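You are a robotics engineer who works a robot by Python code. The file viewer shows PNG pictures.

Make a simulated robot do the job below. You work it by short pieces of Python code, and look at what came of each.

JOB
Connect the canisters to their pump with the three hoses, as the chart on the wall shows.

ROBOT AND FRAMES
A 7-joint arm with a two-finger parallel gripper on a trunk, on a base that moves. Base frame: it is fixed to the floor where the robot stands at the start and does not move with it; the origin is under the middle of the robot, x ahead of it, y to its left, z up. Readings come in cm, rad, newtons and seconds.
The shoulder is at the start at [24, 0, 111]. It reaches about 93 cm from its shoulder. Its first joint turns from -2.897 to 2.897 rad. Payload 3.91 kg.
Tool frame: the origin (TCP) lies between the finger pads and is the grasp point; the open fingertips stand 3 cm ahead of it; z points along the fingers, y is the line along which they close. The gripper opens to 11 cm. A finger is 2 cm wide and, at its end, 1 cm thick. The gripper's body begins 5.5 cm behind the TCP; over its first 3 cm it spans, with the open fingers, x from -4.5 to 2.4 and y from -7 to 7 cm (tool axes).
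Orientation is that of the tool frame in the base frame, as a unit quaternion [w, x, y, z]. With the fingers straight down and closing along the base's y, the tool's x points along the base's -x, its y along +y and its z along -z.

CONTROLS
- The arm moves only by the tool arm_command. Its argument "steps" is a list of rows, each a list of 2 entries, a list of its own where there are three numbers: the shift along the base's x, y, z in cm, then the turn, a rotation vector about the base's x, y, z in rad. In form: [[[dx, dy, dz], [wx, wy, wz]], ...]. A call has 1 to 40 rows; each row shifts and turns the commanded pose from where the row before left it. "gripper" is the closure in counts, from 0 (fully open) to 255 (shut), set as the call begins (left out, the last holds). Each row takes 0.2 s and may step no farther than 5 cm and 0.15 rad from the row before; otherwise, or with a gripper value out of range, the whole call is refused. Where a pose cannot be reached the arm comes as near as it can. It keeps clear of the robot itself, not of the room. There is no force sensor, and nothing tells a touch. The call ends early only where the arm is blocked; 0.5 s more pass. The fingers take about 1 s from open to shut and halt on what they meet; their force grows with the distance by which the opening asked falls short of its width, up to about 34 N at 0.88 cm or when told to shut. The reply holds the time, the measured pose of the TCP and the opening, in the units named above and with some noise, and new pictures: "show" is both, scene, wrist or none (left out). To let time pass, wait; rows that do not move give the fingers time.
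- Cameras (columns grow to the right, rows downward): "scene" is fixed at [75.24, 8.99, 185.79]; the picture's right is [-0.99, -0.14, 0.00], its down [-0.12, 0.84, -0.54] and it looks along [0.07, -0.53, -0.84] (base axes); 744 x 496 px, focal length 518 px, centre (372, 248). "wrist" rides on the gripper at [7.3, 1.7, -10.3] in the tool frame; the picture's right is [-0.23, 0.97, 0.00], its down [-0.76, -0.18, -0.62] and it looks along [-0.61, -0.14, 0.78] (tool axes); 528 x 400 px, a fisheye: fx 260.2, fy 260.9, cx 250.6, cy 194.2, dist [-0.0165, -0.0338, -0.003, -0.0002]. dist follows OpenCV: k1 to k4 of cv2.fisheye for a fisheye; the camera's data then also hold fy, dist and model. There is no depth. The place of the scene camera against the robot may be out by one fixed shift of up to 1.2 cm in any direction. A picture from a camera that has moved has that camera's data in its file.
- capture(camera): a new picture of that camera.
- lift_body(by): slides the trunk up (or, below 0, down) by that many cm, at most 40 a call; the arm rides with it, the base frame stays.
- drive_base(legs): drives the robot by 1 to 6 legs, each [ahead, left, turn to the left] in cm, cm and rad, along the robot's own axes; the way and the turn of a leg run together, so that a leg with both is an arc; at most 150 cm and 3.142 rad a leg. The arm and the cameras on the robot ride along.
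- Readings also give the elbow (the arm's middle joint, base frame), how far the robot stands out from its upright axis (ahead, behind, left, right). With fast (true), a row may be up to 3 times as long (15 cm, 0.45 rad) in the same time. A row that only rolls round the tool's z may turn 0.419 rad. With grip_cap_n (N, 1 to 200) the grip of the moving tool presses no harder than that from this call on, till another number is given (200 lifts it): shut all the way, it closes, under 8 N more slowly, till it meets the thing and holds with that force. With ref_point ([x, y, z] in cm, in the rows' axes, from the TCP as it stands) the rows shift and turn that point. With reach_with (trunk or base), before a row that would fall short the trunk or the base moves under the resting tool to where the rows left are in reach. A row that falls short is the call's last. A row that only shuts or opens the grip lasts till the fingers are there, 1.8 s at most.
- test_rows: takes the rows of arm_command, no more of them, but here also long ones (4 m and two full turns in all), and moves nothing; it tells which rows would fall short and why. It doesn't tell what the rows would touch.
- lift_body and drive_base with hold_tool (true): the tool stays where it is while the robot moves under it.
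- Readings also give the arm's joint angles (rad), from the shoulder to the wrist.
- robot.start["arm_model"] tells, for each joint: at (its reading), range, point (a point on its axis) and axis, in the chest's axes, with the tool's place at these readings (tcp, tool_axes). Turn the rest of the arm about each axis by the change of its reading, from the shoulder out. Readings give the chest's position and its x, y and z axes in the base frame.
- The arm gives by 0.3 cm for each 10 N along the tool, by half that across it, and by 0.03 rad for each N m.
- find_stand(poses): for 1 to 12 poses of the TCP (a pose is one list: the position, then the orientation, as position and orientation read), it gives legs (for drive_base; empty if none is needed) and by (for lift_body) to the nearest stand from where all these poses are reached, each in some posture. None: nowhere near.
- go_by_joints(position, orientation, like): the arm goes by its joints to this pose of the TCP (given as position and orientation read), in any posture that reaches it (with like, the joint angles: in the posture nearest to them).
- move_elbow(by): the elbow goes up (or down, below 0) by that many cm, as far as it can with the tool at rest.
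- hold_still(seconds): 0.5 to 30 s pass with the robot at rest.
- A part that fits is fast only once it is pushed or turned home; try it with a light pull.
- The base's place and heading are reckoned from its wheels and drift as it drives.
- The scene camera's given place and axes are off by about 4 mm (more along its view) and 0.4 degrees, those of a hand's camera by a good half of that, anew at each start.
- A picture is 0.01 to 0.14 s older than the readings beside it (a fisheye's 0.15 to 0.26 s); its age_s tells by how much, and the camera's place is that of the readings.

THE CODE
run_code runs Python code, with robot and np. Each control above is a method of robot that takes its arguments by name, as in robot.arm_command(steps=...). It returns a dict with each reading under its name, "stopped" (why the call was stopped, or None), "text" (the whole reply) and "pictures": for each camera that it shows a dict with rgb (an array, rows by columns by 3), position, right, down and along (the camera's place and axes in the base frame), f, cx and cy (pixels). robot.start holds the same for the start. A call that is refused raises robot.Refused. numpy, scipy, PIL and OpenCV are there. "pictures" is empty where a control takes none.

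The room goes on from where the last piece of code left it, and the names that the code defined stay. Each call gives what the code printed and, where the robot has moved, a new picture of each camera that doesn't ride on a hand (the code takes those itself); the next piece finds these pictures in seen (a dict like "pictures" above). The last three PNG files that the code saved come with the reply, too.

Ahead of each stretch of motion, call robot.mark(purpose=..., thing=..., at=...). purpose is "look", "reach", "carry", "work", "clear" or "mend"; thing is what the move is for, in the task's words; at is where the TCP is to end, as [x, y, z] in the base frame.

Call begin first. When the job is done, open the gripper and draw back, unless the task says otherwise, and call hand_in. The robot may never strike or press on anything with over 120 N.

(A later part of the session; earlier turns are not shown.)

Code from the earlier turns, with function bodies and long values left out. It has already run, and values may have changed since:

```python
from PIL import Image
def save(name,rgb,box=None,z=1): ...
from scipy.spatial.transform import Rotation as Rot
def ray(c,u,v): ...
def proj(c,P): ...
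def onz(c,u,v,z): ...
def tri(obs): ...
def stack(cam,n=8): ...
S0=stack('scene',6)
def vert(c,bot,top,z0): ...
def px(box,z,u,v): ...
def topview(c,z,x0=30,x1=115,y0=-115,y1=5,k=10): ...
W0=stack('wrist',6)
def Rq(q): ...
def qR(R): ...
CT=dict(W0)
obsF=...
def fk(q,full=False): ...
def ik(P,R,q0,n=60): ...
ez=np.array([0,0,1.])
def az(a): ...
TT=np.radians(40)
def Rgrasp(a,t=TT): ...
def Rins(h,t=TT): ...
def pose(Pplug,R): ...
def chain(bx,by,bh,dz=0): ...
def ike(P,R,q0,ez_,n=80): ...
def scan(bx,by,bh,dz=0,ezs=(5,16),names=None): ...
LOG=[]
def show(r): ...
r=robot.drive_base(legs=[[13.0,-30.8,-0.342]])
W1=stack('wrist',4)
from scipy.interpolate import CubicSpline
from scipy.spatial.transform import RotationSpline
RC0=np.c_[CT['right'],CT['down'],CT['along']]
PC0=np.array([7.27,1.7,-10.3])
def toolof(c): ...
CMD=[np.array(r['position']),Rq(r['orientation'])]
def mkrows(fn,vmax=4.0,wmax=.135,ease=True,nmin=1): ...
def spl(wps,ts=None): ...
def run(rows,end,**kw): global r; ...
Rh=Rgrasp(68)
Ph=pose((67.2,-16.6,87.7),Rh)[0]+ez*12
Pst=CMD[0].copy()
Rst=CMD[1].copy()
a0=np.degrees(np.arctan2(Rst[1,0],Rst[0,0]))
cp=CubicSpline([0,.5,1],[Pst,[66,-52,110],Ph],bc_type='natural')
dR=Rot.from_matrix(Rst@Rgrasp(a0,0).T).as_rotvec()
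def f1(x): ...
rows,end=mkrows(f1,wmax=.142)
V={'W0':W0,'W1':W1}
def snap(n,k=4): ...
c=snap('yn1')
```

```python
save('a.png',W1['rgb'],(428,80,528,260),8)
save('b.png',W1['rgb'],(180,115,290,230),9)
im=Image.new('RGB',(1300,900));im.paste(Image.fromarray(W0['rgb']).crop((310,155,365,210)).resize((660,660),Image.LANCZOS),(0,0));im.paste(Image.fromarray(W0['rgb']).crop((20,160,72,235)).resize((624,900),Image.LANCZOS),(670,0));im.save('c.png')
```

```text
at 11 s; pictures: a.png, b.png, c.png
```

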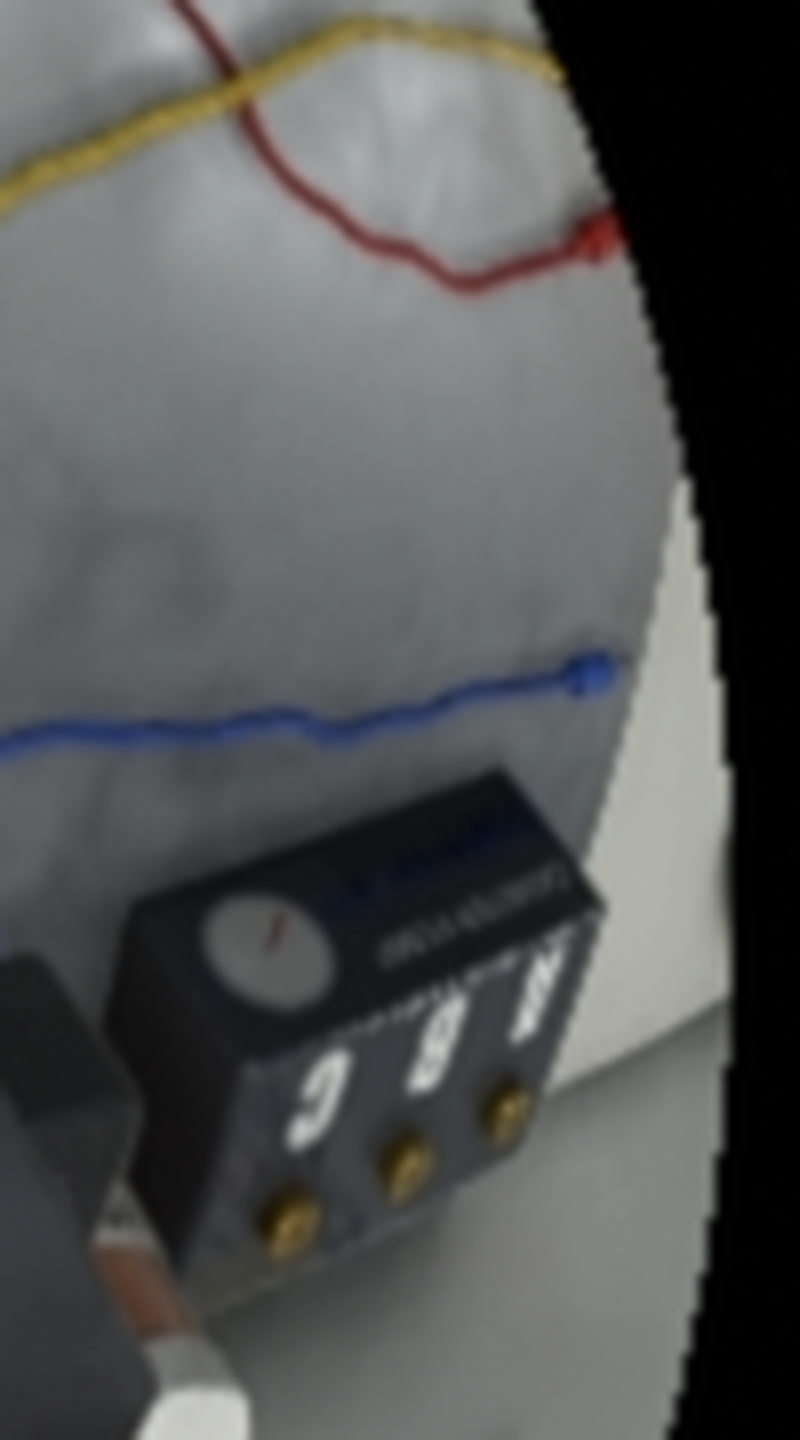

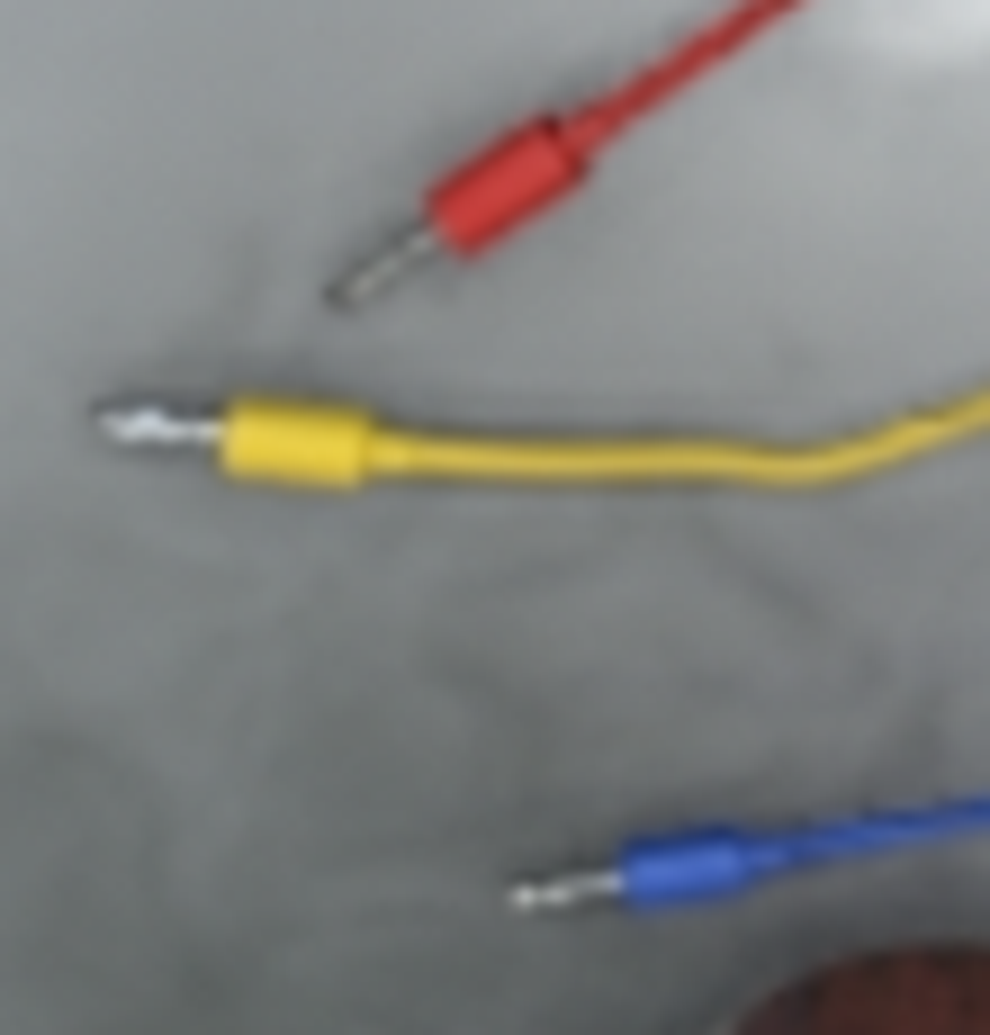

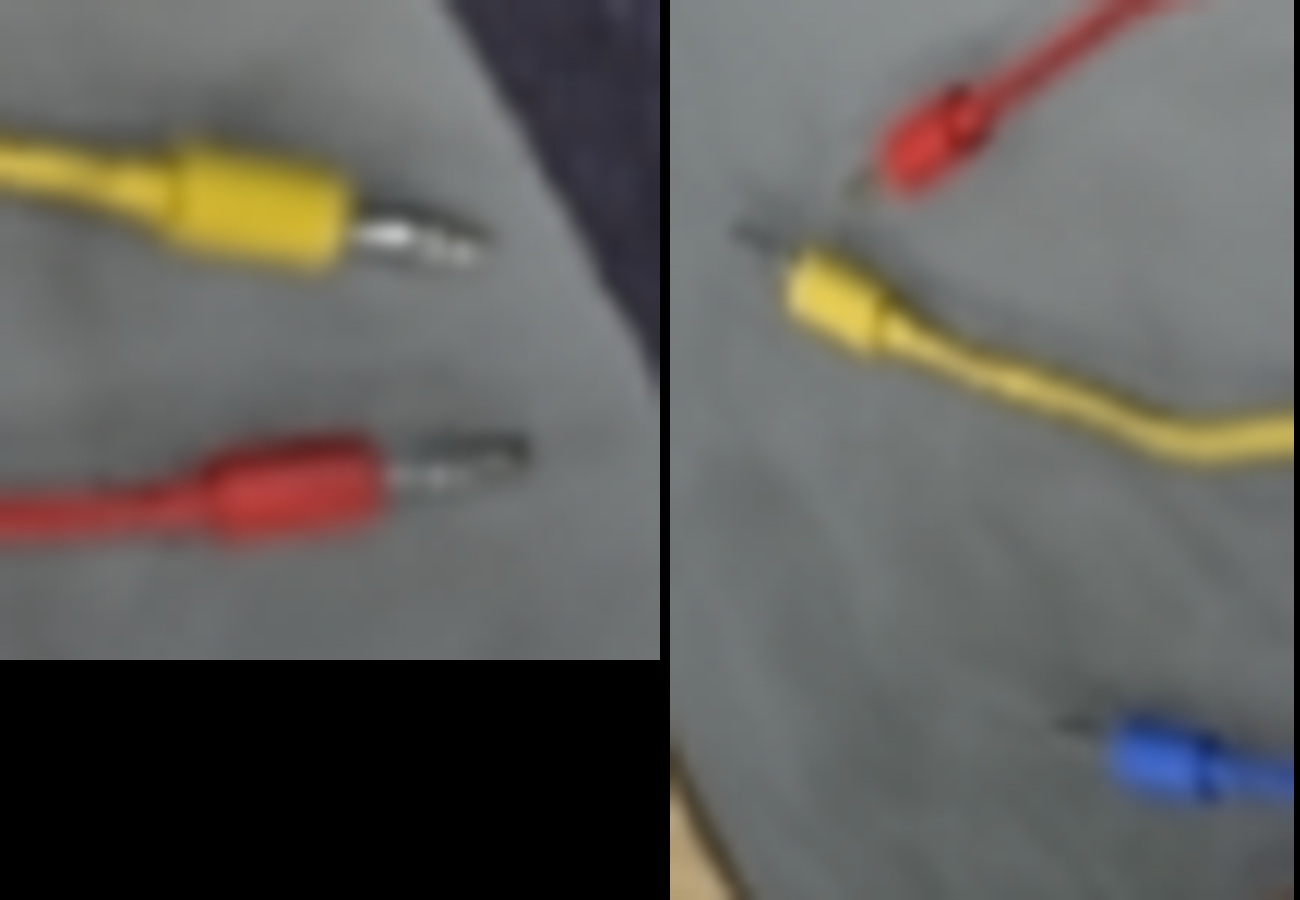

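```python
from scipy.optimize import least_squares
for n in('W0','W1'): V[n]['P'],V[n]['R']=toolof(V[n])
OBS=[]
def add(view,box,z,sig=.5,**pts):
    for k,u in pts.items(): OBS.append((view,k,np.array(px(box,z,*u)),sig))
add('S',(280,360),7,.4,bnc=(174,283),rnc=(850,425),ync=(1077,437))
add('S',(430,120),9,.4,bfc=(228,235),rfc=(813,453),yfc=(727,263))
add('S',(220,220),7,.3,A=(345,686),B=(457,490),C=(562,306))
add('S',(220,220),7,.8,pbl=(568,1048),ptl=(538,945),ptr=(866,297),pbr=(885,440),gauge=(833,475))
add('S',(440,305),16,.5,cross=(412,412))
add('W1',(428,80),8,.7,cross=(240,88),bnc=(592,673),pbl=(500,768),ptl=(606,910),pbr=(133,905),ptr=(247,1062),gauge=(269,952),C=(296,1232),B=(411,1172),A=(512,1118))
add('W1',(180,115),9,.4,rfc=(506,187),yfc=(295,444),bfc=(684,868))
add('W0',(310,155),12,.4,ync=(258,208),rnc=(292,490))
add('W0',(20,160),12,.6,rfc=(265,143),yfc=(170,303),bfc=(498,762))
add('yn1',(240,90),10,.3,ync=(321,786),rnc=(753,441))
add('yn1',(390,30),5,.5,bnc=(191,215),gauge=(559,1013))
add('yn1',(390,30),5,.9,pbl=(342,383),ptl=(485,300),pbr=(497,1112))
TOBS=[(np.array(P,float),np.array(u),.7) for P,u in obsF]+[(np.array([1,2.02,3]),np.array(px((240,90),10,463,437)),.7)]
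STOBS=[('yn1',np.array([1,2.02,3]),np.array(px((400,250),6,190,902))),('yn1',np.array([1,-2.02,3]),np.array(px((400,250),6,333,982)))]
ONT={'bnc':.7,'rnc':.7,'ync':.7,'bfc':.7,'rfc':.7,'yfc':.7,'pbl':0,'pbr':0}
CAL={'m':np.zeros(6),'s':np.zeros(6),'b':np.zeros(3),'zt':87.,'pts':{},'v':{}}
def mkcam(base,P,Rc):
    c=dict(base);c['position']=P;c['right'],c['down'],c['along']=Rc.T;return c
def camT(m=None):
    m=CAL['m'] if m is None else m
    return mkcam(W0,PC0+m[:3],Rot.from_rotvec(m[3:]).as_matrix()@RC0o)
U,_,Vt=np.linalg.svd(RC0);RC0o=U@Vt
RS0=np.c_[S0['right'],S0['down'],S0['along']];U,_,Vt=np.linalg.svd(RS0);RS0=U@Vt
def camS(s_=None):
    s_=CAL['s'] if s_ is None else s_
    return mkcam(S0,S0['position']+s_[:3],Rot.from_rotvec(s_[3:]).as_matrix()@RS0)
def toolV(n,v=None,b=None):
    v=CAL['v'].get(n,np.zeros(6)) if v is None else v
    P=V[n]['P']+v[:3];R=Rot.from_rotvec(v[3:]).as_matrix()@V[n]['R']
    if n=='W0':
        b=CAL['b'] if b is None else b
        Rb=Rot.from_rotvec([0,0,b[2]]).as_matrix();P=Rb@P+[b[0],b[1],0];R=Rb@R
    return P,R
def camV(n,m=None,v=None,b=None):
    P,R=toolV(n,v,b);ct=camT(m);c=mkcam(V[n],P+R@ct['position'],R@np.c_[ct['right'],ct['down'],ct['along']]);return c
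SP,SR=.05,.0015
SAMEZ=[('A','B'),('B','C')]
def BA(verbose=True):
    names=sorted({o[1] for o in OBS});views=sorted({o[0] for o in OBS}-{'S'})
    for k in names:
        if k not in CAL['pts']:
            ob=[((camS() if o[0]=='S' else camV(o[0])),*o[2]) for o in OBS if o[1]==k]
            CAL['pts'][k]=onz(*ob[0],CAL['zt']+ONT[k]) if k in ONT else tri(ob)[0]
    x0=np.r_[CAL['m'],CAL['s'],CAL['b'],CAL['zt'],np.ravel([CAL['pts'][k] for k in names]),np.ravel([CAL['v'].get(n,np.zeros(6)) for n in views])]
    def un(x):
        return x[:6],x[6:12],x[12:15],x[15],dict(zip(names,x[16:16+3*len(names)].reshape(-1,3))),dict(zip(views,x[16+3*len(names):].reshape(-1,6)))
    def res(x):
        m,s_,b,zt,pts,v=un(x);cams={n:camV(n,m,v[n],b) for n in views};cams['S']=camS(s_);ct=camT(m)
        o=[(proj(cams[vw],pts[k])-u)/sg for vw,k,u,sg in OBS]
        o+=[(proj(ct,P)-u)/sg for P,u,sg in TOBS]
        for n,P,u in STOBS:
            Pt,Rt_=toolV(n,v.get(n));o.append((proj(cams['S'],Pt+Rt_@P)-u)/.6)
        o+=[m[:3]/.2,m[3:]/.004,s_[:3]/.9,s_[3:]/.008,b/[1,1,.01]]
        o+=[v[n]/np.r_[[SP]*3,[SR]*3] for n in views]
        o+=[[(pts[k][2]-zt-h)/.06] for k,h in ONT.items() if k in pts]
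        o+=[[(pts[a][2]-pts[b_][2])/.02] for a,b_ in SAMEZ if a in pts and b_ in pts]
        return np.concatenate(o)
    sol=least_squares(res,x0,loss='soft_l1',f_scale=2,x_scale='jac')
    CAL['m'],CAL['s'],CAL['b'],CAL['zt'],CAL['pts'],CAL['v']=un(sol.x)
    sd=un(np.sqrt(np.diag(np.linalg.pinv(sol.jac.T@sol.jac))));CAL['sd']=sd[4]
    print('mount',CAL['m'].round(4).tolist(),'scene',CAL['s'].round(4).tolist(),'b',CAL['b'].round(3).tolist(),'zt %.2f +- %.2f'%(CAL['zt'],sd[3]),'rms %.2f'%np.sqrt(np.mean(sol.fun**2)))
    if verbose:
        for k in (names if verbose is True else verbose): print(k,CAL['pts'][k],sd[4][k],[(o[0],(sol.fun[2*i:2*i+2]*o[3]).round(1).tolist()) for i,o in enumerate(OBS) if o[1]==k])
        print('views',{n:v.round(3).tolist() for n,v in list(CAL['v'].items()) if np.abs(v/np.r_[[SP]*3,[SR]*3]).max()>1})
BA()
def plugtab(n,box,z,fl,fr,rl,rr,tip):
    c=camV(n);zz=CAL['zt']+.7
    Q=[onz(c,*px(box,z,*u),zz) for u in(fl,fr,rl,rr,tip)]
    F=(Q[0]+Q[1])/2;Rr=(Q[2]+Q[3])/2;C=(F+Rr)/2;a=np.degrees(np.arctan2(*(Q[4]-Rr)[1::-1]))
    print('centre',C,'az %.1f (body %.1f)'%(a,np.degrees(np.arctan2(*(F-Rr)[1::-1]))),'len %.2f pin %.2f dia %.2f %.2f'%(np.linalg.norm(F-Rr),np.linalg.norm(Q[4]-F),np.linalg.norm(Q[0]-Q[1]),np.linalg.norm(Q[2]-Q[3])));return C,a
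plugtab('yn1',(240,90),10,(226,680),(368,642),(275,925),(415,897),(243,393))
plugtab('yn1',(240,90),10,(624,368),(742,294),(765,586),(880,517),(540,108))
```

```text
mount [0.2109, -0.1651, 0.1279, -0.0022, -0.0063, -0.0039] scene [1.1185, 0.2264, 1.6726, 0.0125, 0.0062, 0.013] b [-0.563, 0.369, 0.007] zt 85.63 +- 0.18 rms 0.87
A [101.78 -28.41  95.45] [0.2  0.15 0.24] [('S', [0.0, 0.0]), ('W1', [-0.2, 0.4])]
B [100.18 -34.78  95.45] [0.19 0.16 0.24] [('S', [0.0, 0.0]), ('W1', [0.0, 0.4])]
C [ 98.58 -41.13  95.45] [0.18 0.17 0.24] [('S', [0.0, 0.0]), ('W1', [-0.2, 0.0])]
bfc [ 68.54 -87.31  86.29] [0.18 0.18 0.19] [('S', [0.3, -0.6]), ('W1', [0.4, -0.0]), ('W0', [-0.1, 0.2])]
bnc [ 93.09 -16.19  86.36] [0.17 0.12 0.19] [('S', [-0.2, 0.5]), ('W1', [-0.3, -0.5]), ('yn1', [0.2, 0.5])]
cross [ 63.03 -35.68  86.2 ] [0.12 0.14 0.23] [('S', [-0.3, -0.2]), ('W1', [0.3, -0.9])]
gauge [ 90.67 -39.56  89.88] [0.19 0.16 0.25] [('S', [-0.8, 0.4]), ('W1', [0.1, -0.6]), ('yn1', [0.2, 0.2])]
pbl [ 95.39 -22.28  85.65] [0.21 0.14 0.19] [('S', [-0.7, 0.5]), ('W1', [-0.2, -0.5]), ('yn1', [0.0, 0.7])]
pbr [ 90.03 -43.28  85.66] [0.19 0.16 0.19] [('S', [-1.3, -0.2]), ('W1', [-0.4, -0.8]), ('yn1', [-0.6, 0.2])]
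ptl [ 95.15 -22.29  94.16] [0.23 0.14 0.27] [('S', [-0.3, 0.6]), ('W1', [0.2, -0.7]), ('yn1', [1.1, 0.3])]
ptr [ 89.92 -43.47  93.87] [0.22 0.2  0.29] [('S', [0.5, 1.0]), ('W1', [-0.3, 1.0])]
rfc [ 51.69 -81.29  86.31] [0.13 0.14 0.19] [('S', [0.2, 0.3]), ('W1', [0.1, 0.3]), ('W0', [-0.8, 0.1])]
rnc [ 74.02 -15.31  86.33] [0.08 0.09 0.19] [('S', [0.2, 0.1]), ('W0', [0.6, -0.0]), ('yn1', [0.2, 0.1])]
yfc [ 54.21 -88.17  86.33] [0.15 0.17 0.19] [('S', [0.1, 0.1]), ('W1', [0.0, 0.1]), ('W0', [-0.2, 0.1])]
ync [ 67.94 -15.94  86.33] [0.07 0.09 0.19] [('S', [-0.1, -0.0]), ('W0', [-0.2, 0.1]), ('yn1', [-0.1, -0.0])]
views {'W1': [0.008, 0.02, -0.011, -0.0, 0.001, 0.003], 'yn1': [-0.01, -0.022, -0.018, -0.001, 0.0, -0.004]}
centre [ 67.95 -15.94  86.33] az 68.4 (body 68.3) len 2.76 pin 3.07 dia 1.60 1.54
centre [ 74.02 -15.28  86.33] az 87.5 (body 88.0) len 2.88 pin 3.05 dia 1.61 1.52
at 11 s; pictures: none, as the robot has not moved
```

```python
def goto(P,R,vmax=4.0,wmax=.135,nmin=1,**kw):
    rows,end=mkrows(spl([(np.array(P,float),R)]),vmax,wmax,nmin=nmin);return run(rows,end,**kw)
Rg=Rgrasp(68.4)
goto(*pose((67.9,-16.0,86.35+3.6),Rg),vmax=3.5)
c=snap('yn2');save('a.png',c['rgb'],(220,50,400,230),7);save('b.png',c['rgb'],(400,20,528,300),5)
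for k in('ync','rnc','bnc','pbl','gauge','pbr'): print(k,proj(camV('yn2'),CAL['pts'][k]))
```

```text
stopped None t 11.8 pos [ 67.51 -17.6   91.89] err [ 0.23 -0.05 -0.05] rot err [0.007, 0.003, 0.003] gap 4.05 q [-1.761, 1.833, 1.798, 2.372, 2.135, 1.625, -2.19] elbow [39.05, -5.81, 119.48] chest [21.32, -36.41, 111.1]
yn2 tool by cam [ 67.4  -17.78  91.92] vs cmd [ 0.11 -0.22 -0.02] [0.0034, 0.0052, 0.003]
ync [257.19 162.56]
rnc [323.37 111.83]
bnc [460.68  47.67]
pbl [493.98  93.09]
gauge [532.94 248.22]
pbr [517.87 270.78]
at 12 s; pictures: scene, a.png, b.png
```

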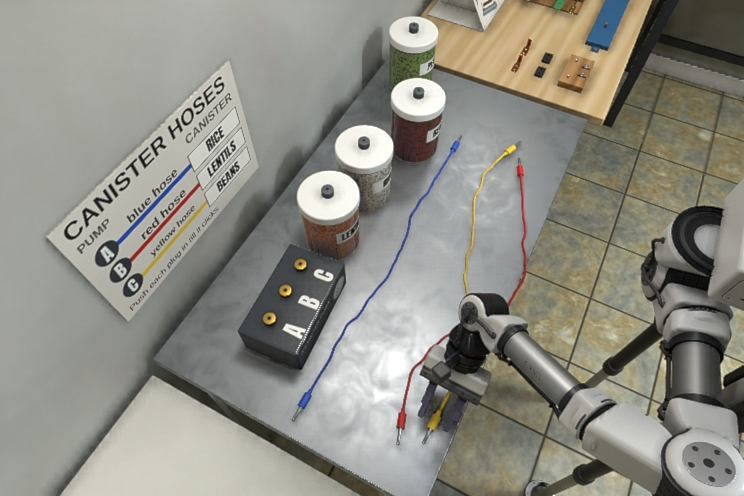

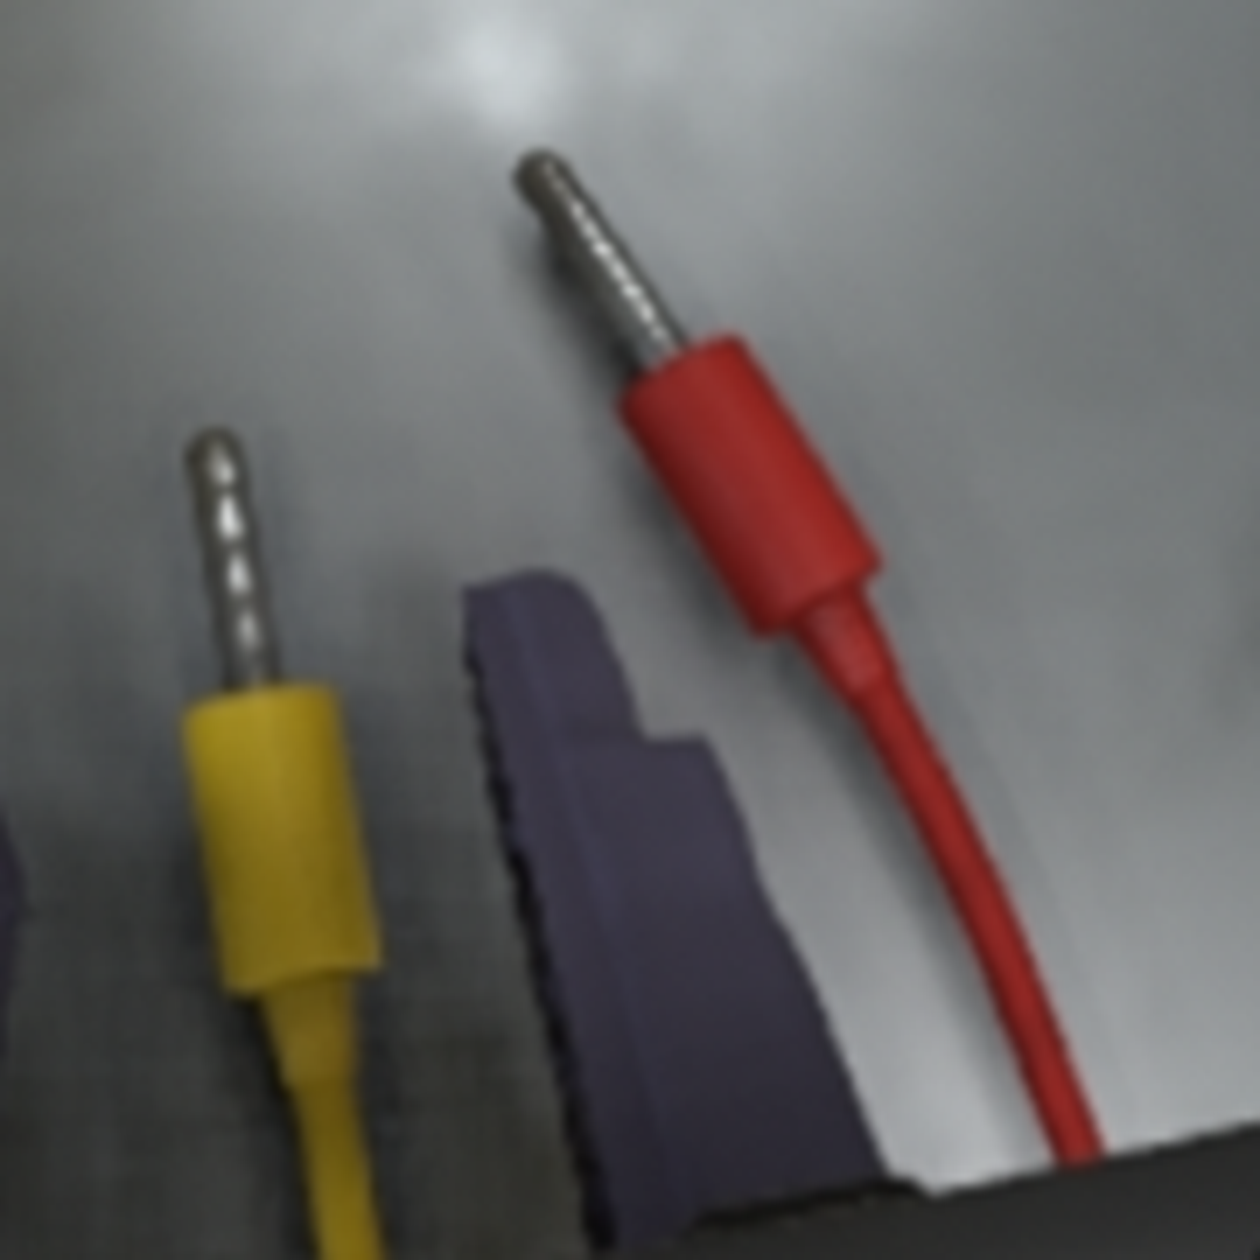

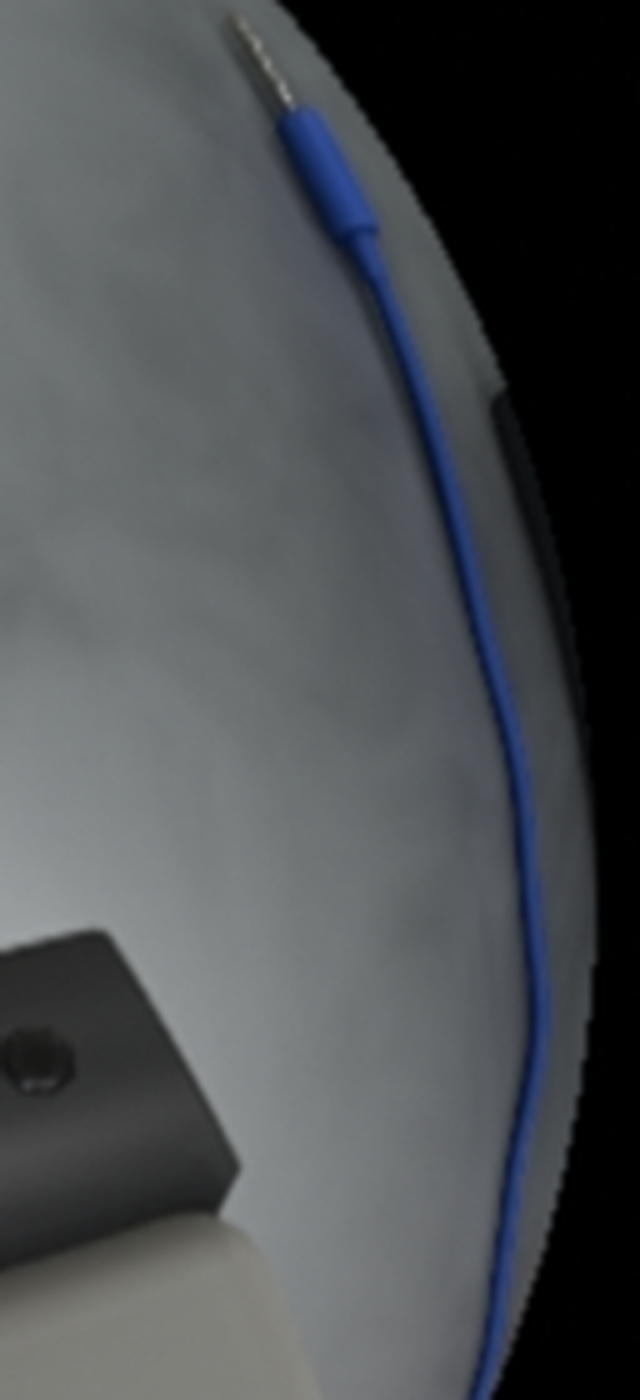

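```python
def ycen(rgb,box):
    a=rgb[box[1]:box[3],box[0]:box[2]].astype(float);w=np.clip((a[...,0]+a[...,1])/2-a[...,2]-20,0,40)
    Y,X=np.mgrid[box[1]:box[3],box[0]:box[2]];return (w*X).sum()/w.sum(),(w*Y).sum()/w.sum()
print(ycen(V['yn2']['rgb'],(240,140,285,190)))
for i in range(3):
    w=robot.capture(camera='wrist');c=w['pictures']['wrist'];print(w['text'],ycen(c['rgb'],(240,140,285,190)),c['position'],np.round(c['along'],4).tolist())
for i in range(3):
    h=robot.hold_still(seconds=.5);c=robot.capture(camera='wrist')['pictures']['wrist'];P,R=toolof(c)
    print(h['t'],h['position'],h['orientation'],h['joint angles'],h['chest position'],h['robot x, y, heading'],h['chest axes'],'\n  cam',P,np.round(qR(R),4).tolist(),ycen(c['rgb'],(240,140,285,190)))
```

```text
(np.float64(259.5811356005632), np.float64(168.68724953969456))
taken (np.float64(259.58370701540684), np.float64(168.67962841500795)) [ 68.66 -19.42 104.47] [-0.1226, 0.091, -0.9883]
taken (np.float64(259.5905173567433), np.float64(168.68078045124855)) [ 68.66 -19.42 104.47] [-0.1226, 0.091, -0.9883]
taken (np.float64(259.58316460138764), np.float64(168.67469830728112)) [ 68.66 -19.42 104.47] [-0.1226, 0.091, -0.9883]
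12.3 [67.51, -17.6, 91.87] [-0.196, 0.776, 0.529, 0.282] [-1.761, 1.833, 1.798, 2.372, 2.135, 1.625, -2.19] [21.32, -36.41, 111.09] [8.22, -31.92, -0.336] [[0.9462, -0.3235, 0.0], [0.3235, 0.9462, 0.0], [0.0, 0.0, 1.0]] 
  cam [ 67.41 -17.78  91.91] [-0.1952, 0.7769, 0.5283, 0.2814] (np.float64(259.36056816637216), np.float64(168.7991164876988))
12.8 [67.51, -17.6, 91.88] [-0.196, 0.776, 0.529, 0.282] [-1.761, 1.833, 1.798, 2.372, 2.135, 1.625, -2.19] [21.32, -36.41, 111.09] [8.22, -31.92, -0.336] [[0.9462, -0.3235, 0.0], [0.3235, 0.9462, 0.0], [0.0, 0.0, 1.0]] 
  cam [ 67.41 -17.77  91.91] [-0.1952, 0.7769, 0.5283, 0.2814] (np.float64(259.5152155876134), np.float64(168.7733319058962))
13.3 [67.51, -17.6, 91.88] [-0.195, 0.777, 0.528, 0.282] [-1.761, 1.833, 1.798, 2.372, 2.135, 1.625, -2.19] [21.32, -36.41, 111.09] [8.22, -31.92, -0.336] [[0.9462, -0.3235, 0.0], [0.3235, 0.9462, 0.0], [0.0, 0.0, 1.0]] 
  cam [ 67.41 -17.78  91.91] [-0.1952, 0.7769, 0.5283, 0.2814] (np.float64(259.45557894172373), np.float64(168.8030914428968))
at 13 s; pictures: scene
```

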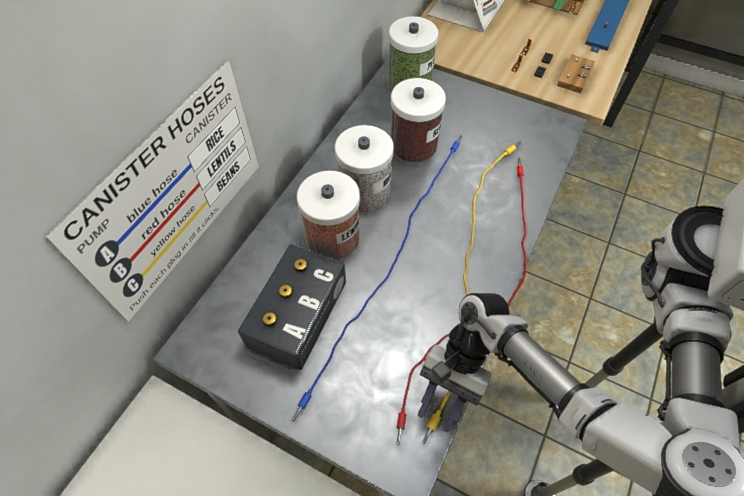

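```python
def fkw(r):
    P,R=fk(np.array(r['joint angles']));Rc=np.array(r['chest axes']).T
    return np.array(r['chest position'])+Rc@P,Rc@R
for n,(rr,Pc,Rc) in zip(('yn1','yn2'),LOG):
    for nm,(P,R) in [('fk',fkw(rr)),('fkT',(np.array(rr['chest position'])+np.array(rr['chest axes'])@fk(np.array(rr['joint angles']))[0],np.array(rr['chest axes'])@fk(np.array(rr['joint angles']))[1])),('read',(np.array(rr['position']),Rq(rr['orientation']))),('cam',(V[n]['P'],V[n]['R']))]:
        print(n,nm,P-Pc,Rot.from_matrix(R@Rc.T).as_rotvec().round(4).tolist())
add('yn2',(220,50),7,.3,ync=(279,838),rnc=(751,486))
add('yn2',(400,20),5,.5,bnc=(327,175))
add('yn2',(400,20),5,.9,pbl=(492,397))
add('yn2',(220,50),7,.4,ynt=(212,427),rnt=(527,152),ynf=(257,699),ynr=(303,980),rnf=(679,368),rnr=(821,602))
add('yn1',(240,90),10,.4,ynt=(243,393),rnt=(537,112),ynf=(297,661),ynr=(345,911),rnf=(683,331),rnr=(822,551))
for k in('ynt','rnt','ynf','ynr','rnf','rnr'): ONT[k]=.7
SP,SR=.15,.004
BA()
```

```text
yn1 fk [ 0.03  0.08 -0.1 ] [0.0025, 0.0025, 0.0023]
yn1 fkT [-20.67  23.96  -0.1 ] [0.0016, 0.003, 0.6612]
yn1 read [-0.04  0.19  0.03] [0.0043, -0.0012, 0.0024]
yn1 cam [ 0.1   0.1  -0.04] [0.0014, 0.0016, 0.0024]
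yn2 fk [ 0.24 -0.08  0.01] [0.0064, 0.0029, 0.0027]
yn2 fkT [-20.93  24.28   0.01] [0.0053, 0.0049, 0.6615]
yn2 read [ 0.23 -0.05 -0.05] [0.0065, 0.0032, 0.0031]
yn2 cam [ 0.11 -0.22 -0.02] [0.0034, 0.0052, 0.003]
mount [0.1695, -0.1487, 0.1349, -0.002, -0.0038, -0.0017] scene [0.8273, 0.2008, 0.0125, 0.0029, 0.0042, 0.0074] b [-0.233, 0.432, 0.003] zt 86.05 +- 0.19 rms 0.68
A [101.08 -28.88  95.59] [0.23 0.2  0.25] [('S', [0.0, 0.0]), ('W1', [-0.2, 0.4])]
B [ 99.48 -35.17  95.59] [0.23 0.21 0.25] [('S', [0.0, 0.0]), ('W1', [0.0, 0.4])]
C [ 97.88 -41.45  95.59] [0.22 0.21 0.25] [('S', [-0.0, 0.0]), ('W1', [-0.2, -0.0])]
bfc [ 68.02 -87.05  86.73] [0.24 0.25 0.2 ] [('S', [0.2, -0.4]), ('W1', [0.3, 0.0]), ('W0', [-0.0, -0.1])]
bnc [ 92.54 -16.91  86.75] [0.2  0.17 0.2 ] [('S', [0.1, 0.0]), ('W1', [-0.3, 0.1]), ('yn1', [0.0, 0.3]), ('yn2', [0.1, -0.3])]
cross [ 62.87 -35.93  86.41] [0.14 0.17 0.25] [('S', [-0.2, -0.2]), ('W1', [0.3, -0.7])]
gauge [ 90.02 -39.95  90.15] [0.22 0.2  0.25] [('S', [-0.4, 0.1]), ('W1', [0.0, -0.5]), ('yn1', [0.1, 0.1])]
pbl [ 94.79 -22.86  86.07] [0.24 0.18 0.2 ] [('S', [-0.6, 0.3]), ('W1', [-0.1, 0.0]), ('yn1', [-0.1, -0.1]), ('yn2', [-0.6, 0.8])]
pbr [ 89.32 -43.61  86.07] [0.22 0.21 0.2 ] [('S', [-0.7, -0.4]), ('W1', [-0.2, -0.7]), ('yn1', [-0.5, -0.1])]
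ptl [ 94.57 -22.87  94.3 ] [0.25 0.19 0.27] [('S', [-0.2, 0.2]), ('W1', [0.1, -0.6]), ('yn1', [0.7, 0.1])]
ptr [ 89.34 -43.74  94.04] [0.25 0.23 0.29] [('S', [0.5, 0.9]), ('W1', [-0.3, 0.9])]
rfc [ 51.43 -81.07  86.74] [0.19 0.22 0.2 ] [('S', [0.1, 0.1]), ('W1', [0.1, 0.1]), ('W0', [-0.6, 0.1])]
rnc [ 73.83 -15.82  86.75] [0.12 0.14 0.2 ] [('S', [0.2, 0.1]), ('W0', [0.4, -0.1]), ('yn1', [0.1, 0.1]), ('yn2', [0.0, -0.0])]
rnf [ 73.92 -14.38  86.76] [0.12 0.15 0.2 ] [('yn2', [-0.1, 0.1]), ('yn1', [0.2, -0.1])]
rnr [ 73.76 -17.19  86.75] [0.12 0.14 0.2 ] [('yn2', [0.0, 0.0]), ('yn1', [-0.1, -0.0])]
rnt [ 74.04 -11.44  86.75] [0.13 0.16 0.2 ] [('yn2', [-0.0, -0.1]), ('yn1', [0.1, 0.1])]
yfc [ 53.89 -87.86  86.76] [0.21 0.25 0.2 ] [('S', [-0.1, 0.1]), ('W1', [-0.1, -0.0]), ('W0', [0.0, 0.1])]
ync [ 67.87 -16.35  86.76] [0.11 0.14 0.2 ] [('S', [-0.1, 0.3]), ('W0', [-0.2, 0.2]), ('yn1', [-0.1, -0.0]), ('yn2', [0.0, 0.1])]
ynf [ 68.41 -15.06  86.76] [0.11 0.14 0.2 ] [('yn2', [0.1, 0.2]), ('yn1', [-0.1, -0.4])]
ynr [ 67.34 -17.64  86.75] [0.11 0.13 0.2 ] [('yn2', [-0.1, -0.2]), ('yn1', [0.1, 0.4])]
ynt [ 69.53 -12.33  86.75] [0.12 0.15 0.2 ] [('yn2', [-0.0, -0.1]), ('yn1', [0.0, 0.1])]
views {'yn1': [-0.103, -0.265, -0.106, -0.01, -0.0, -0.017]}
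at 13 s; pictures: none, as the robot has not moved
```

```python
import time,inspect
SIG={'yn1':(.3,.012),'W1':(.12,.003),'W0':(.02,.0007)}
def sigv(n):
    a,b=SIG.get(n,(.03,.001));return np.r_[[a]*3,[b]*3]
def BA(verbose=True):
    names=sorted({o[1] for o in OBS});views=sorted(({o[0] for o in OBS}|{o[0] for o in STOBS})-{'S'})
    for k in names:
        if k not in CAL['pts']:
            ob=[((camS() if o[0]=='S' else camV(o[0])),*o[2]) for o in OBS if o[1]==k]
            CAL['pts'][k]=onz(*ob[0],CAL['zt']+ONT[k]) if k in ONT else tri(ob)[0]
    x0=np.r_[CAL['m'],CAL['s'],CAL['b'],CAL['zt'],np.ravel([CAL['pts'][k] for k in names]),np.ravel([CAL['v'].get(n,np.zeros(6)) for n in views])]
    def un(x):
        return x[:6],x[6:12],x[12:15],x[15],dict(zip(names,x[16:16+3*len(names)].reshape(-1,3))),dict(zip(views,x[16+3*len(names):].reshape(-1,6)))
    def res(x):
        m,s_,b,zt,pts,v=un(x);cams={n:camV(n,m,v[n],b) for n in views};cams['S']=camS(s_);ct=camT(m)
        o=[(proj(cams[vw],pts[k])-u)/sg for vw,k,u,sg in OBS]
        o+=[(proj(ct,P)-u)/sg for P,u,sg in TOBS]
        for n,P,u in STOBS:
            Pt,Rt_=toolV(n,v.get(n));o.append((proj(cams['S'],Pt+Rt_@P)-u)/.6)
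        o+=[m[:3]/.2,m[3:]/.004,s_[:3]/.9,s_[3:]/.008,b/[1,1,.01]]
        o+=[v[n]/sigv(n) for n in views]
        o+=[[(pts[k][2]-zt-h)/.06] for k,h in ONT.items() if k in pts]
        o+=[[(pts[a][2]-pts[b_][2])/.02] for a,b_ in SAMEZ if a in pts and b_ in pts]
        if ZTP: o.append([(zt-ZTP[0])/ZTP[1]])
        return np.concatenate(o)
    sol=least_squares(res,x0,loss='soft_l1',f_scale=2,x_scale='jac',ftol=1e-5)
    CAL['m'],CAL['s'],CAL['b'],CAL['zt'],CAL['pts'],CAL['v']=un(sol.x)
    sd=un(np.sqrt(np.diag(np.linalg.pinv(sol.jac.T@sol.jac))));CAL['sd']=sd[4]
    print('mount',CAL['m'].round(4).tolist(),'scene',CAL['s'].round(4).tolist(),'b',CAL['b'].round(3).tolist(),'zt %.2f +- %.2f'%(CAL['zt'],sd[3]),'rms %.2f'%np.sqrt(np.mean(sol.fun**2)))
    if verbose:
        for k in (names if verbose is True else verbose): print(k,CAL['pts'][k],sd[4][k],[(o[0],(sol.fun[2*i:2*i+2]*o[3]).round(1).tolist()) for i,o in enumerate(OBS) if o[1]==k])
        print('views',{n:v.round(3).tolist() for n,v in list(CAL['v'].items()) if np.abs(v/sigv(n)).max()>1})
ZTP=None
STOBS.clear()
def snap(n,k=4):
    time.sleep(.5)
    c=stack('wrist',k);V[n]=c;P,R=toolof(c);c['P']=P;c['R']=R;c['r']=r
    print(n,'tool by cam',P,'vs cmd',P-CMD[0],Rot.from_matrix(R@CMD[1].T).as_rotvec().round(4).tolist());return c
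S2=stack('scene',4);save('a.png',S2['rgb'],(400,350,490,450),10)
BA(['ync','rnc','bnc','C'])
plugtab('yn2',(220,50),7,(181,712),(333,686),(224,996),(383,966),(212,427))
P,R=toolV('yn2')
for Q in [(1,2.02,3),(1,-2.02,3),(-1,2.02,3),(-1,-2.02,3)]: print(Q,(proj(camS(),P+R@Q)-[400,350]+.5)*10)
```

```text
mount [0.1196, -0.0964, 0.1497, 0.0015, -0.0005, -0.0008] scene [0.2505, 0.5216, -0.1439, -0.0002, -0.002, 0.0064] b [-0.157, 0.483, 0.002] zt 85.79 +- 0.15 rms 0.50
ync [ 67.83 -16.41  86.49] [0.04 0.05 0.16] [('S', [0.1, 0.0]), ('W0', [-0.2, 0.0]), ('yn1', [-0.1, -0.1]), ('yn2', [0.0, 0.0])]
rnc [ 73.86 -15.87  86.48] [0.06 0.06 0.16] [('S', [0.2, -0.1]), ('W0', [0.4, 0.0]), ('yn1', [0.1, 0.1]), ('yn2', [0.0, -0.0])]
bnc [ 92.62 -17.    86.49] [0.16 0.08 0.15] [('S', [-0.0, -0.1]), ('W1', [-0.1, 0.1]), ('yn1', [-0.1, 0.2]), ('yn2', [-0.0, -0.1])]
C [ 97.92 -41.66  95.3 ] [0.18 0.18 0.23] [('S', [0.0, 0.0]), ('W1', [-0.2, 0.0])]
views {'yn1': [-0.038, -0.448, 0.012, -0.01, 0.006, -0.019]}
centre [ 67.83 -16.41  86.49] az 67.6 (body 67.8) len 2.87 pin 2.96 dia 1.56 1.61
(1, 2.02, 3) [224.43 675.11]
(1, -2.02, 3) [426.77 788.74]
(-1, 2.02, 3) [256.68 620.09]
(-1, -2.02, 3) [455.54 730.91]
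at 13 s; pictures: a.png
```

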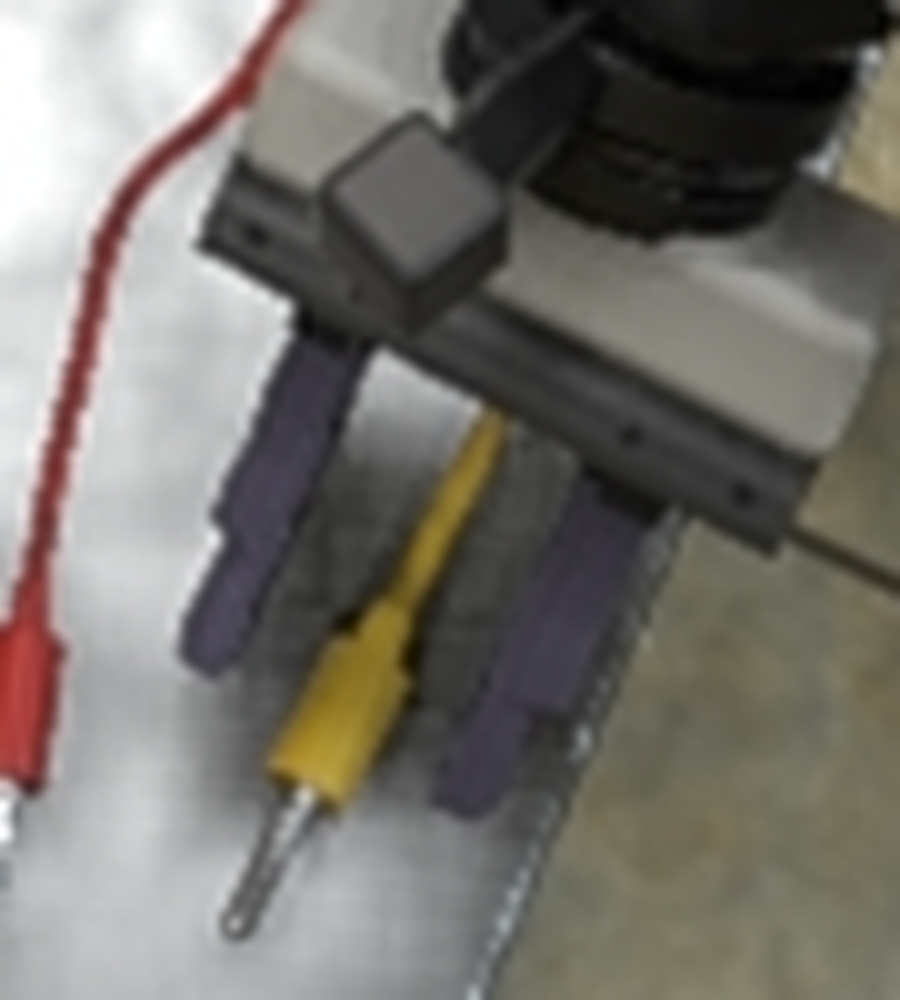

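```python
STOBS+= [('yn2',np.array([1,2.02,3]),np.array(px((400,350),10,220,683))),('yn2',np.array([1,-2.02,3]),np.array(px((400,350),10,430,798)))]
for k in ONT:
    if ONT[k]: ONT[k]=.76
BA(['ync'])
def gpose(C,a,clear=.1,ahead=1.68):
    P=np.array([C[0],C[1],0.])-az(a)*ahead;P[2]=CAL['zt']+clear+3*np.cos(TT)+np.sin(TT);return P,Rgrasp(a)
def corr(n,P,R,g=1.):
    # aim that lands on P,R if the arm keeps the error it shows in view n
    dP=V[n]['P']-CMD[0];dR=Rot.from_matrix(V[n]['R']@CMD[1].T).as_rotvec()
    return P-g*dP,Rot.from_rotvec(-g*dR).as_matrix()@R
Pg,Rg=gpose(CAL['pts']['ync'],67.7);print(Pg)
goto(*corr('yn2',Pg,Rg),vmax=1.5)
c=snap('yn3');print(c['P']-Pg);save('a.png',c['rgb'],(190,40,400,230),6)
```

```text
mount [0.1298, -0.0953, 0.1337, 0.0014, -0.0011, -0.0008] scene [0.3919, 0.4328, -0.2962, -0.0005, -0.0003, 0.0064] b [-0.12, 0.464, 0.002] zt 85.84 +- 0.13 rms 0.51
ync [ 67.83 -16.44  86.6 ] [0.04 0.05 0.13] [('S', [0.0, 0.2]), ('W0', [-0.2, 0.1]), ('yn1', [-0.1, -0.1]), ('yn2', [0.0, 0.0])]
views {'yn1': [-0.048, -0.439, -0.019, -0.01, 0.005, -0.019]}
[ 67.2  -17.99  88.88]
stopped None t 14.4 pos [ 67.27 -17.8   88.99] err [ 0.19 -0.03  0.09] rot err [0.004, -0.002, 0.003] gap 4.05 q [-1.749, 1.789, 1.88, 2.377, 2.227, 1.604, -2.222] elbow [39.37, -5.35, 117.86] chest [21.31, -36.41, 111.1]
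yn3 tool by cam [ 67.12 -17.87  88.92] vs cmd [ 0.04 -0.11  0.02] [0.0046, 0.0003, 0.0005]
[-0.07  0.12  0.04]
at 14 s; pictures: scene, a.png
```

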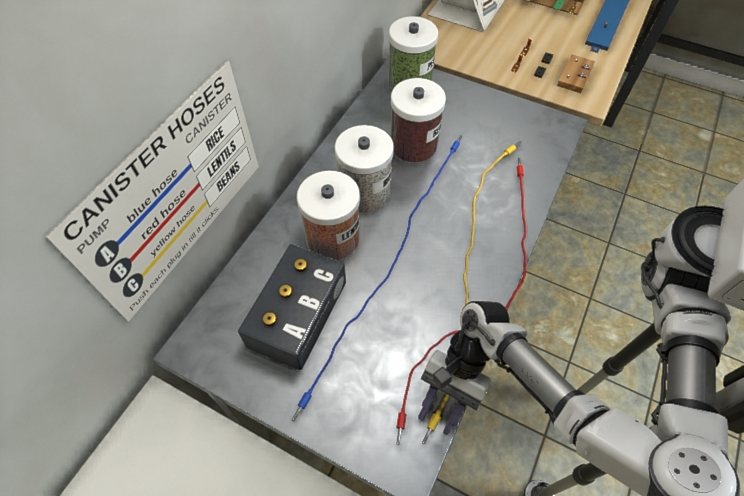

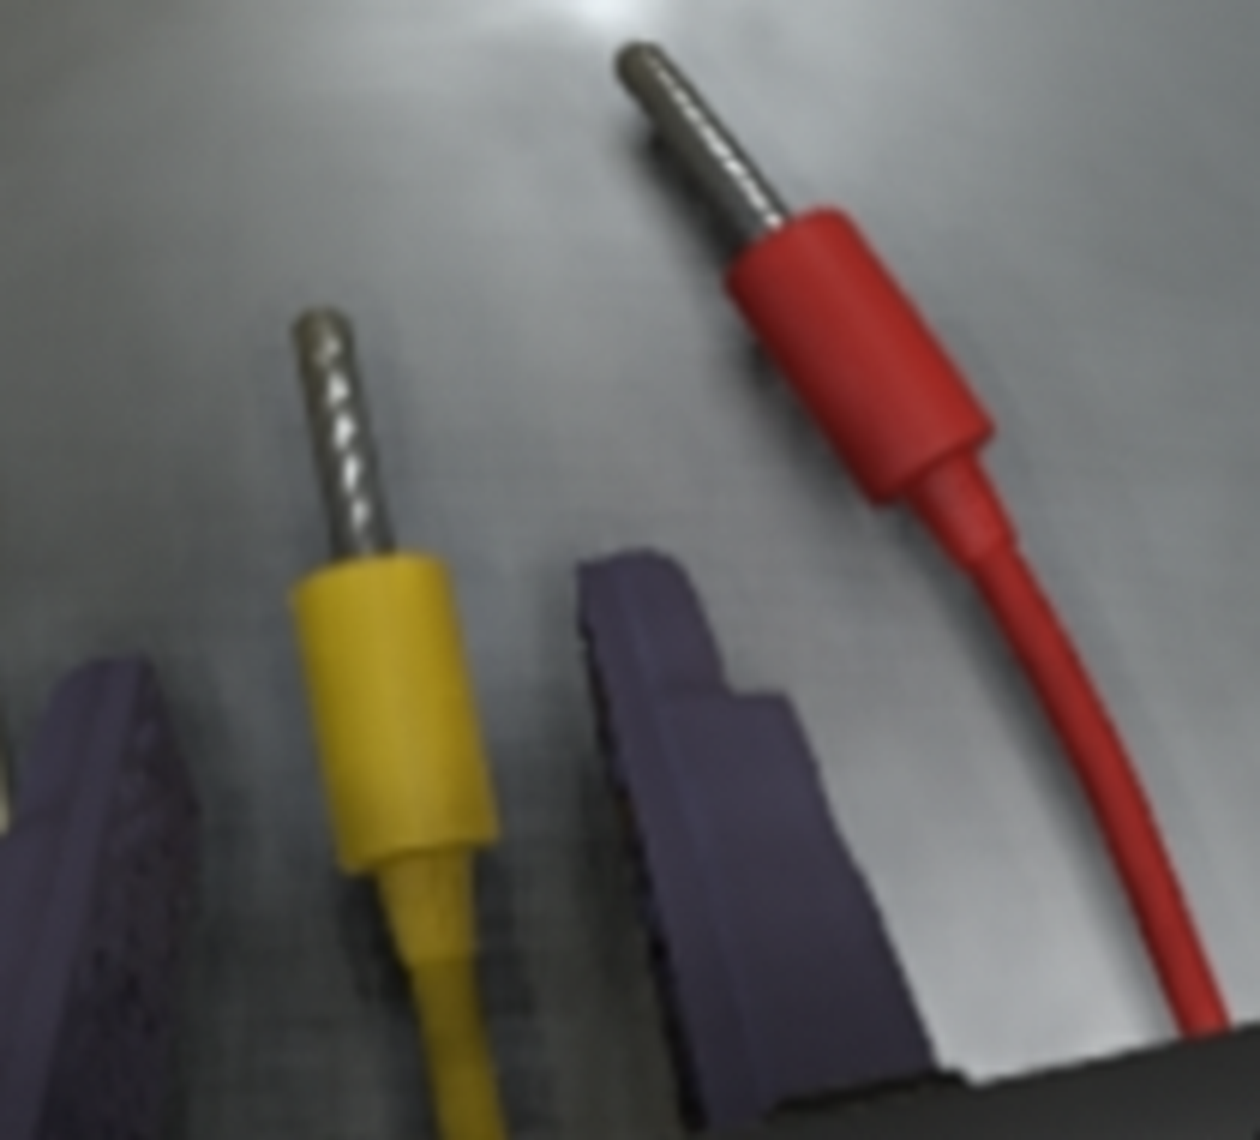

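```python
add('yn3',(190,40),6,.35,ync=(394,715),rnc=(859,357),ynt=(319,308),rnt=(625,42),ynf=(366,576),ynr=(421,855),rnf=(781,243),rnr=(937,469))
TOBS+=[(np.array([1,2.02,3]),np.array(px((190,40),6,577,566)),.5),(np.array([1,-2.02,3]),np.array(px((190,40),6,150,657)),.5)]
BA(['ync','rnc','rnt','ynt'])
plugtab('yn3',(190,40),6,(291,596),(442,555),(343,872),(500,838),(319,308))
P,R=toolV('yn3');print('corner z',(P+R@[-1,0,3])[2],'plug in tool',R.T@(CAL['pts']['ync']-P))
for Pq,u,_ in TOBS: print(Pq,proj(camT(),Pq)-u)
```

```text
mount [0.1546, -0.1033, 0.1679, 0.0012, -0.0012, -0.0005] scene [0.4692, 0.4764, -0.27, -0.0001, 0.0004, 0.0063] b [-0.068, 0.546, 0.002] zt 85.85 +- 0.12 rms 0.60
ync [ 67.85 -16.36  86.61] [0.03 0.04 0.13] [('S', [-0.0, 0.2]), ('W0', [-0.2, 0.1]), ('yn1', [0.0, -0.0]), ('yn2', [0.1, 0.1]), ('yn3', [-0.2, -0.1])]
rnc [ 73.84 -15.82  86.59] [0.05 0.05 0.13] [('S', [0.2, 0.1]), ('W0', [0.5, -0.0]), ('yn1', [0.0, 0.1]), ('yn2', [-0.1, 0.0]), ('yn3', [0.2, -0.0])]
rnt [ 74.06 -11.41  86.61] [0.06 0.07 0.13] [('yn2', [-0.1, -0.3]), ('yn1', [-0.0, 0.0]), ('yn3', [0.1, 0.2])]
ynt [ 69.53 -12.31  86.6 ] [0.03 0.07 0.13] [('yn2', [0.0, -0.1]), ('yn1', [0.1, 0.2]), ('yn3', [-0.1, -0.0])]
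views {'yn1': [-0.048, -0.403, -0.018, -0.009, 0.005, -0.019], 'yn2': [0.009, 0.041, 0.002, 0.0, -0.0, 0.0], 'yn3': [-0.011, -0.047, -0.01, -0.0, 0.0, -0.0]}
centre [ 67.86 -16.34  86.55] az 67.7 (body 68.4) len 2.82 pin 2.97 dia 1.55 1.55
corner z 85.97566149212405 plug in tool [-0.17  0.08  2.88]
[ 1.  -5.5  3. ] [ 0.2  -0.26]
[-1.  -5.5  3. ] [0.98 1.07]
[1.  5.5 3. ] [ 0.22 -0.45]
[-1.   5.5  3. ] [0.29 1.89]
[1.   2.02 3.  ] [-1.38  0.25]
[1.   2.02 3.  ] [-1.25 -0.38]
[ 1.   -2.02  3.  ] [ 0.33 -1.21]
at 14 s; pictures: none, as the robot has not moved
```

```python
Z=[[0,0,0],[0,0,0]]
def grip(g,**kw): return run([Z],tuple(CMD),gripper=g,**kw)
grip(255)
c=snap('yn4');save('a.png',c['rgb'],(190,70,330,220),8)
```

```text
stopped None t 15.3 pos [ 67.23 -17.77  88.98] err [ 0.15 -0.    0.08] rot err [0.002, 0.002, 0.003] gap 1.48 q [-1.751, 1.789, 1.878, 2.377, 2.224, 1.604, -2.22] elbow [39.06, -5.11, 117.65] chest [21.3, -36.41, 111.1]
yn4 tool by cam [ 67.18 -17.88  88.93] vs cmd [ 0.1  -0.11  0.03] [0.0004, 0.0033, 0.001]
at 15 s; pictures: scene, a.png
```

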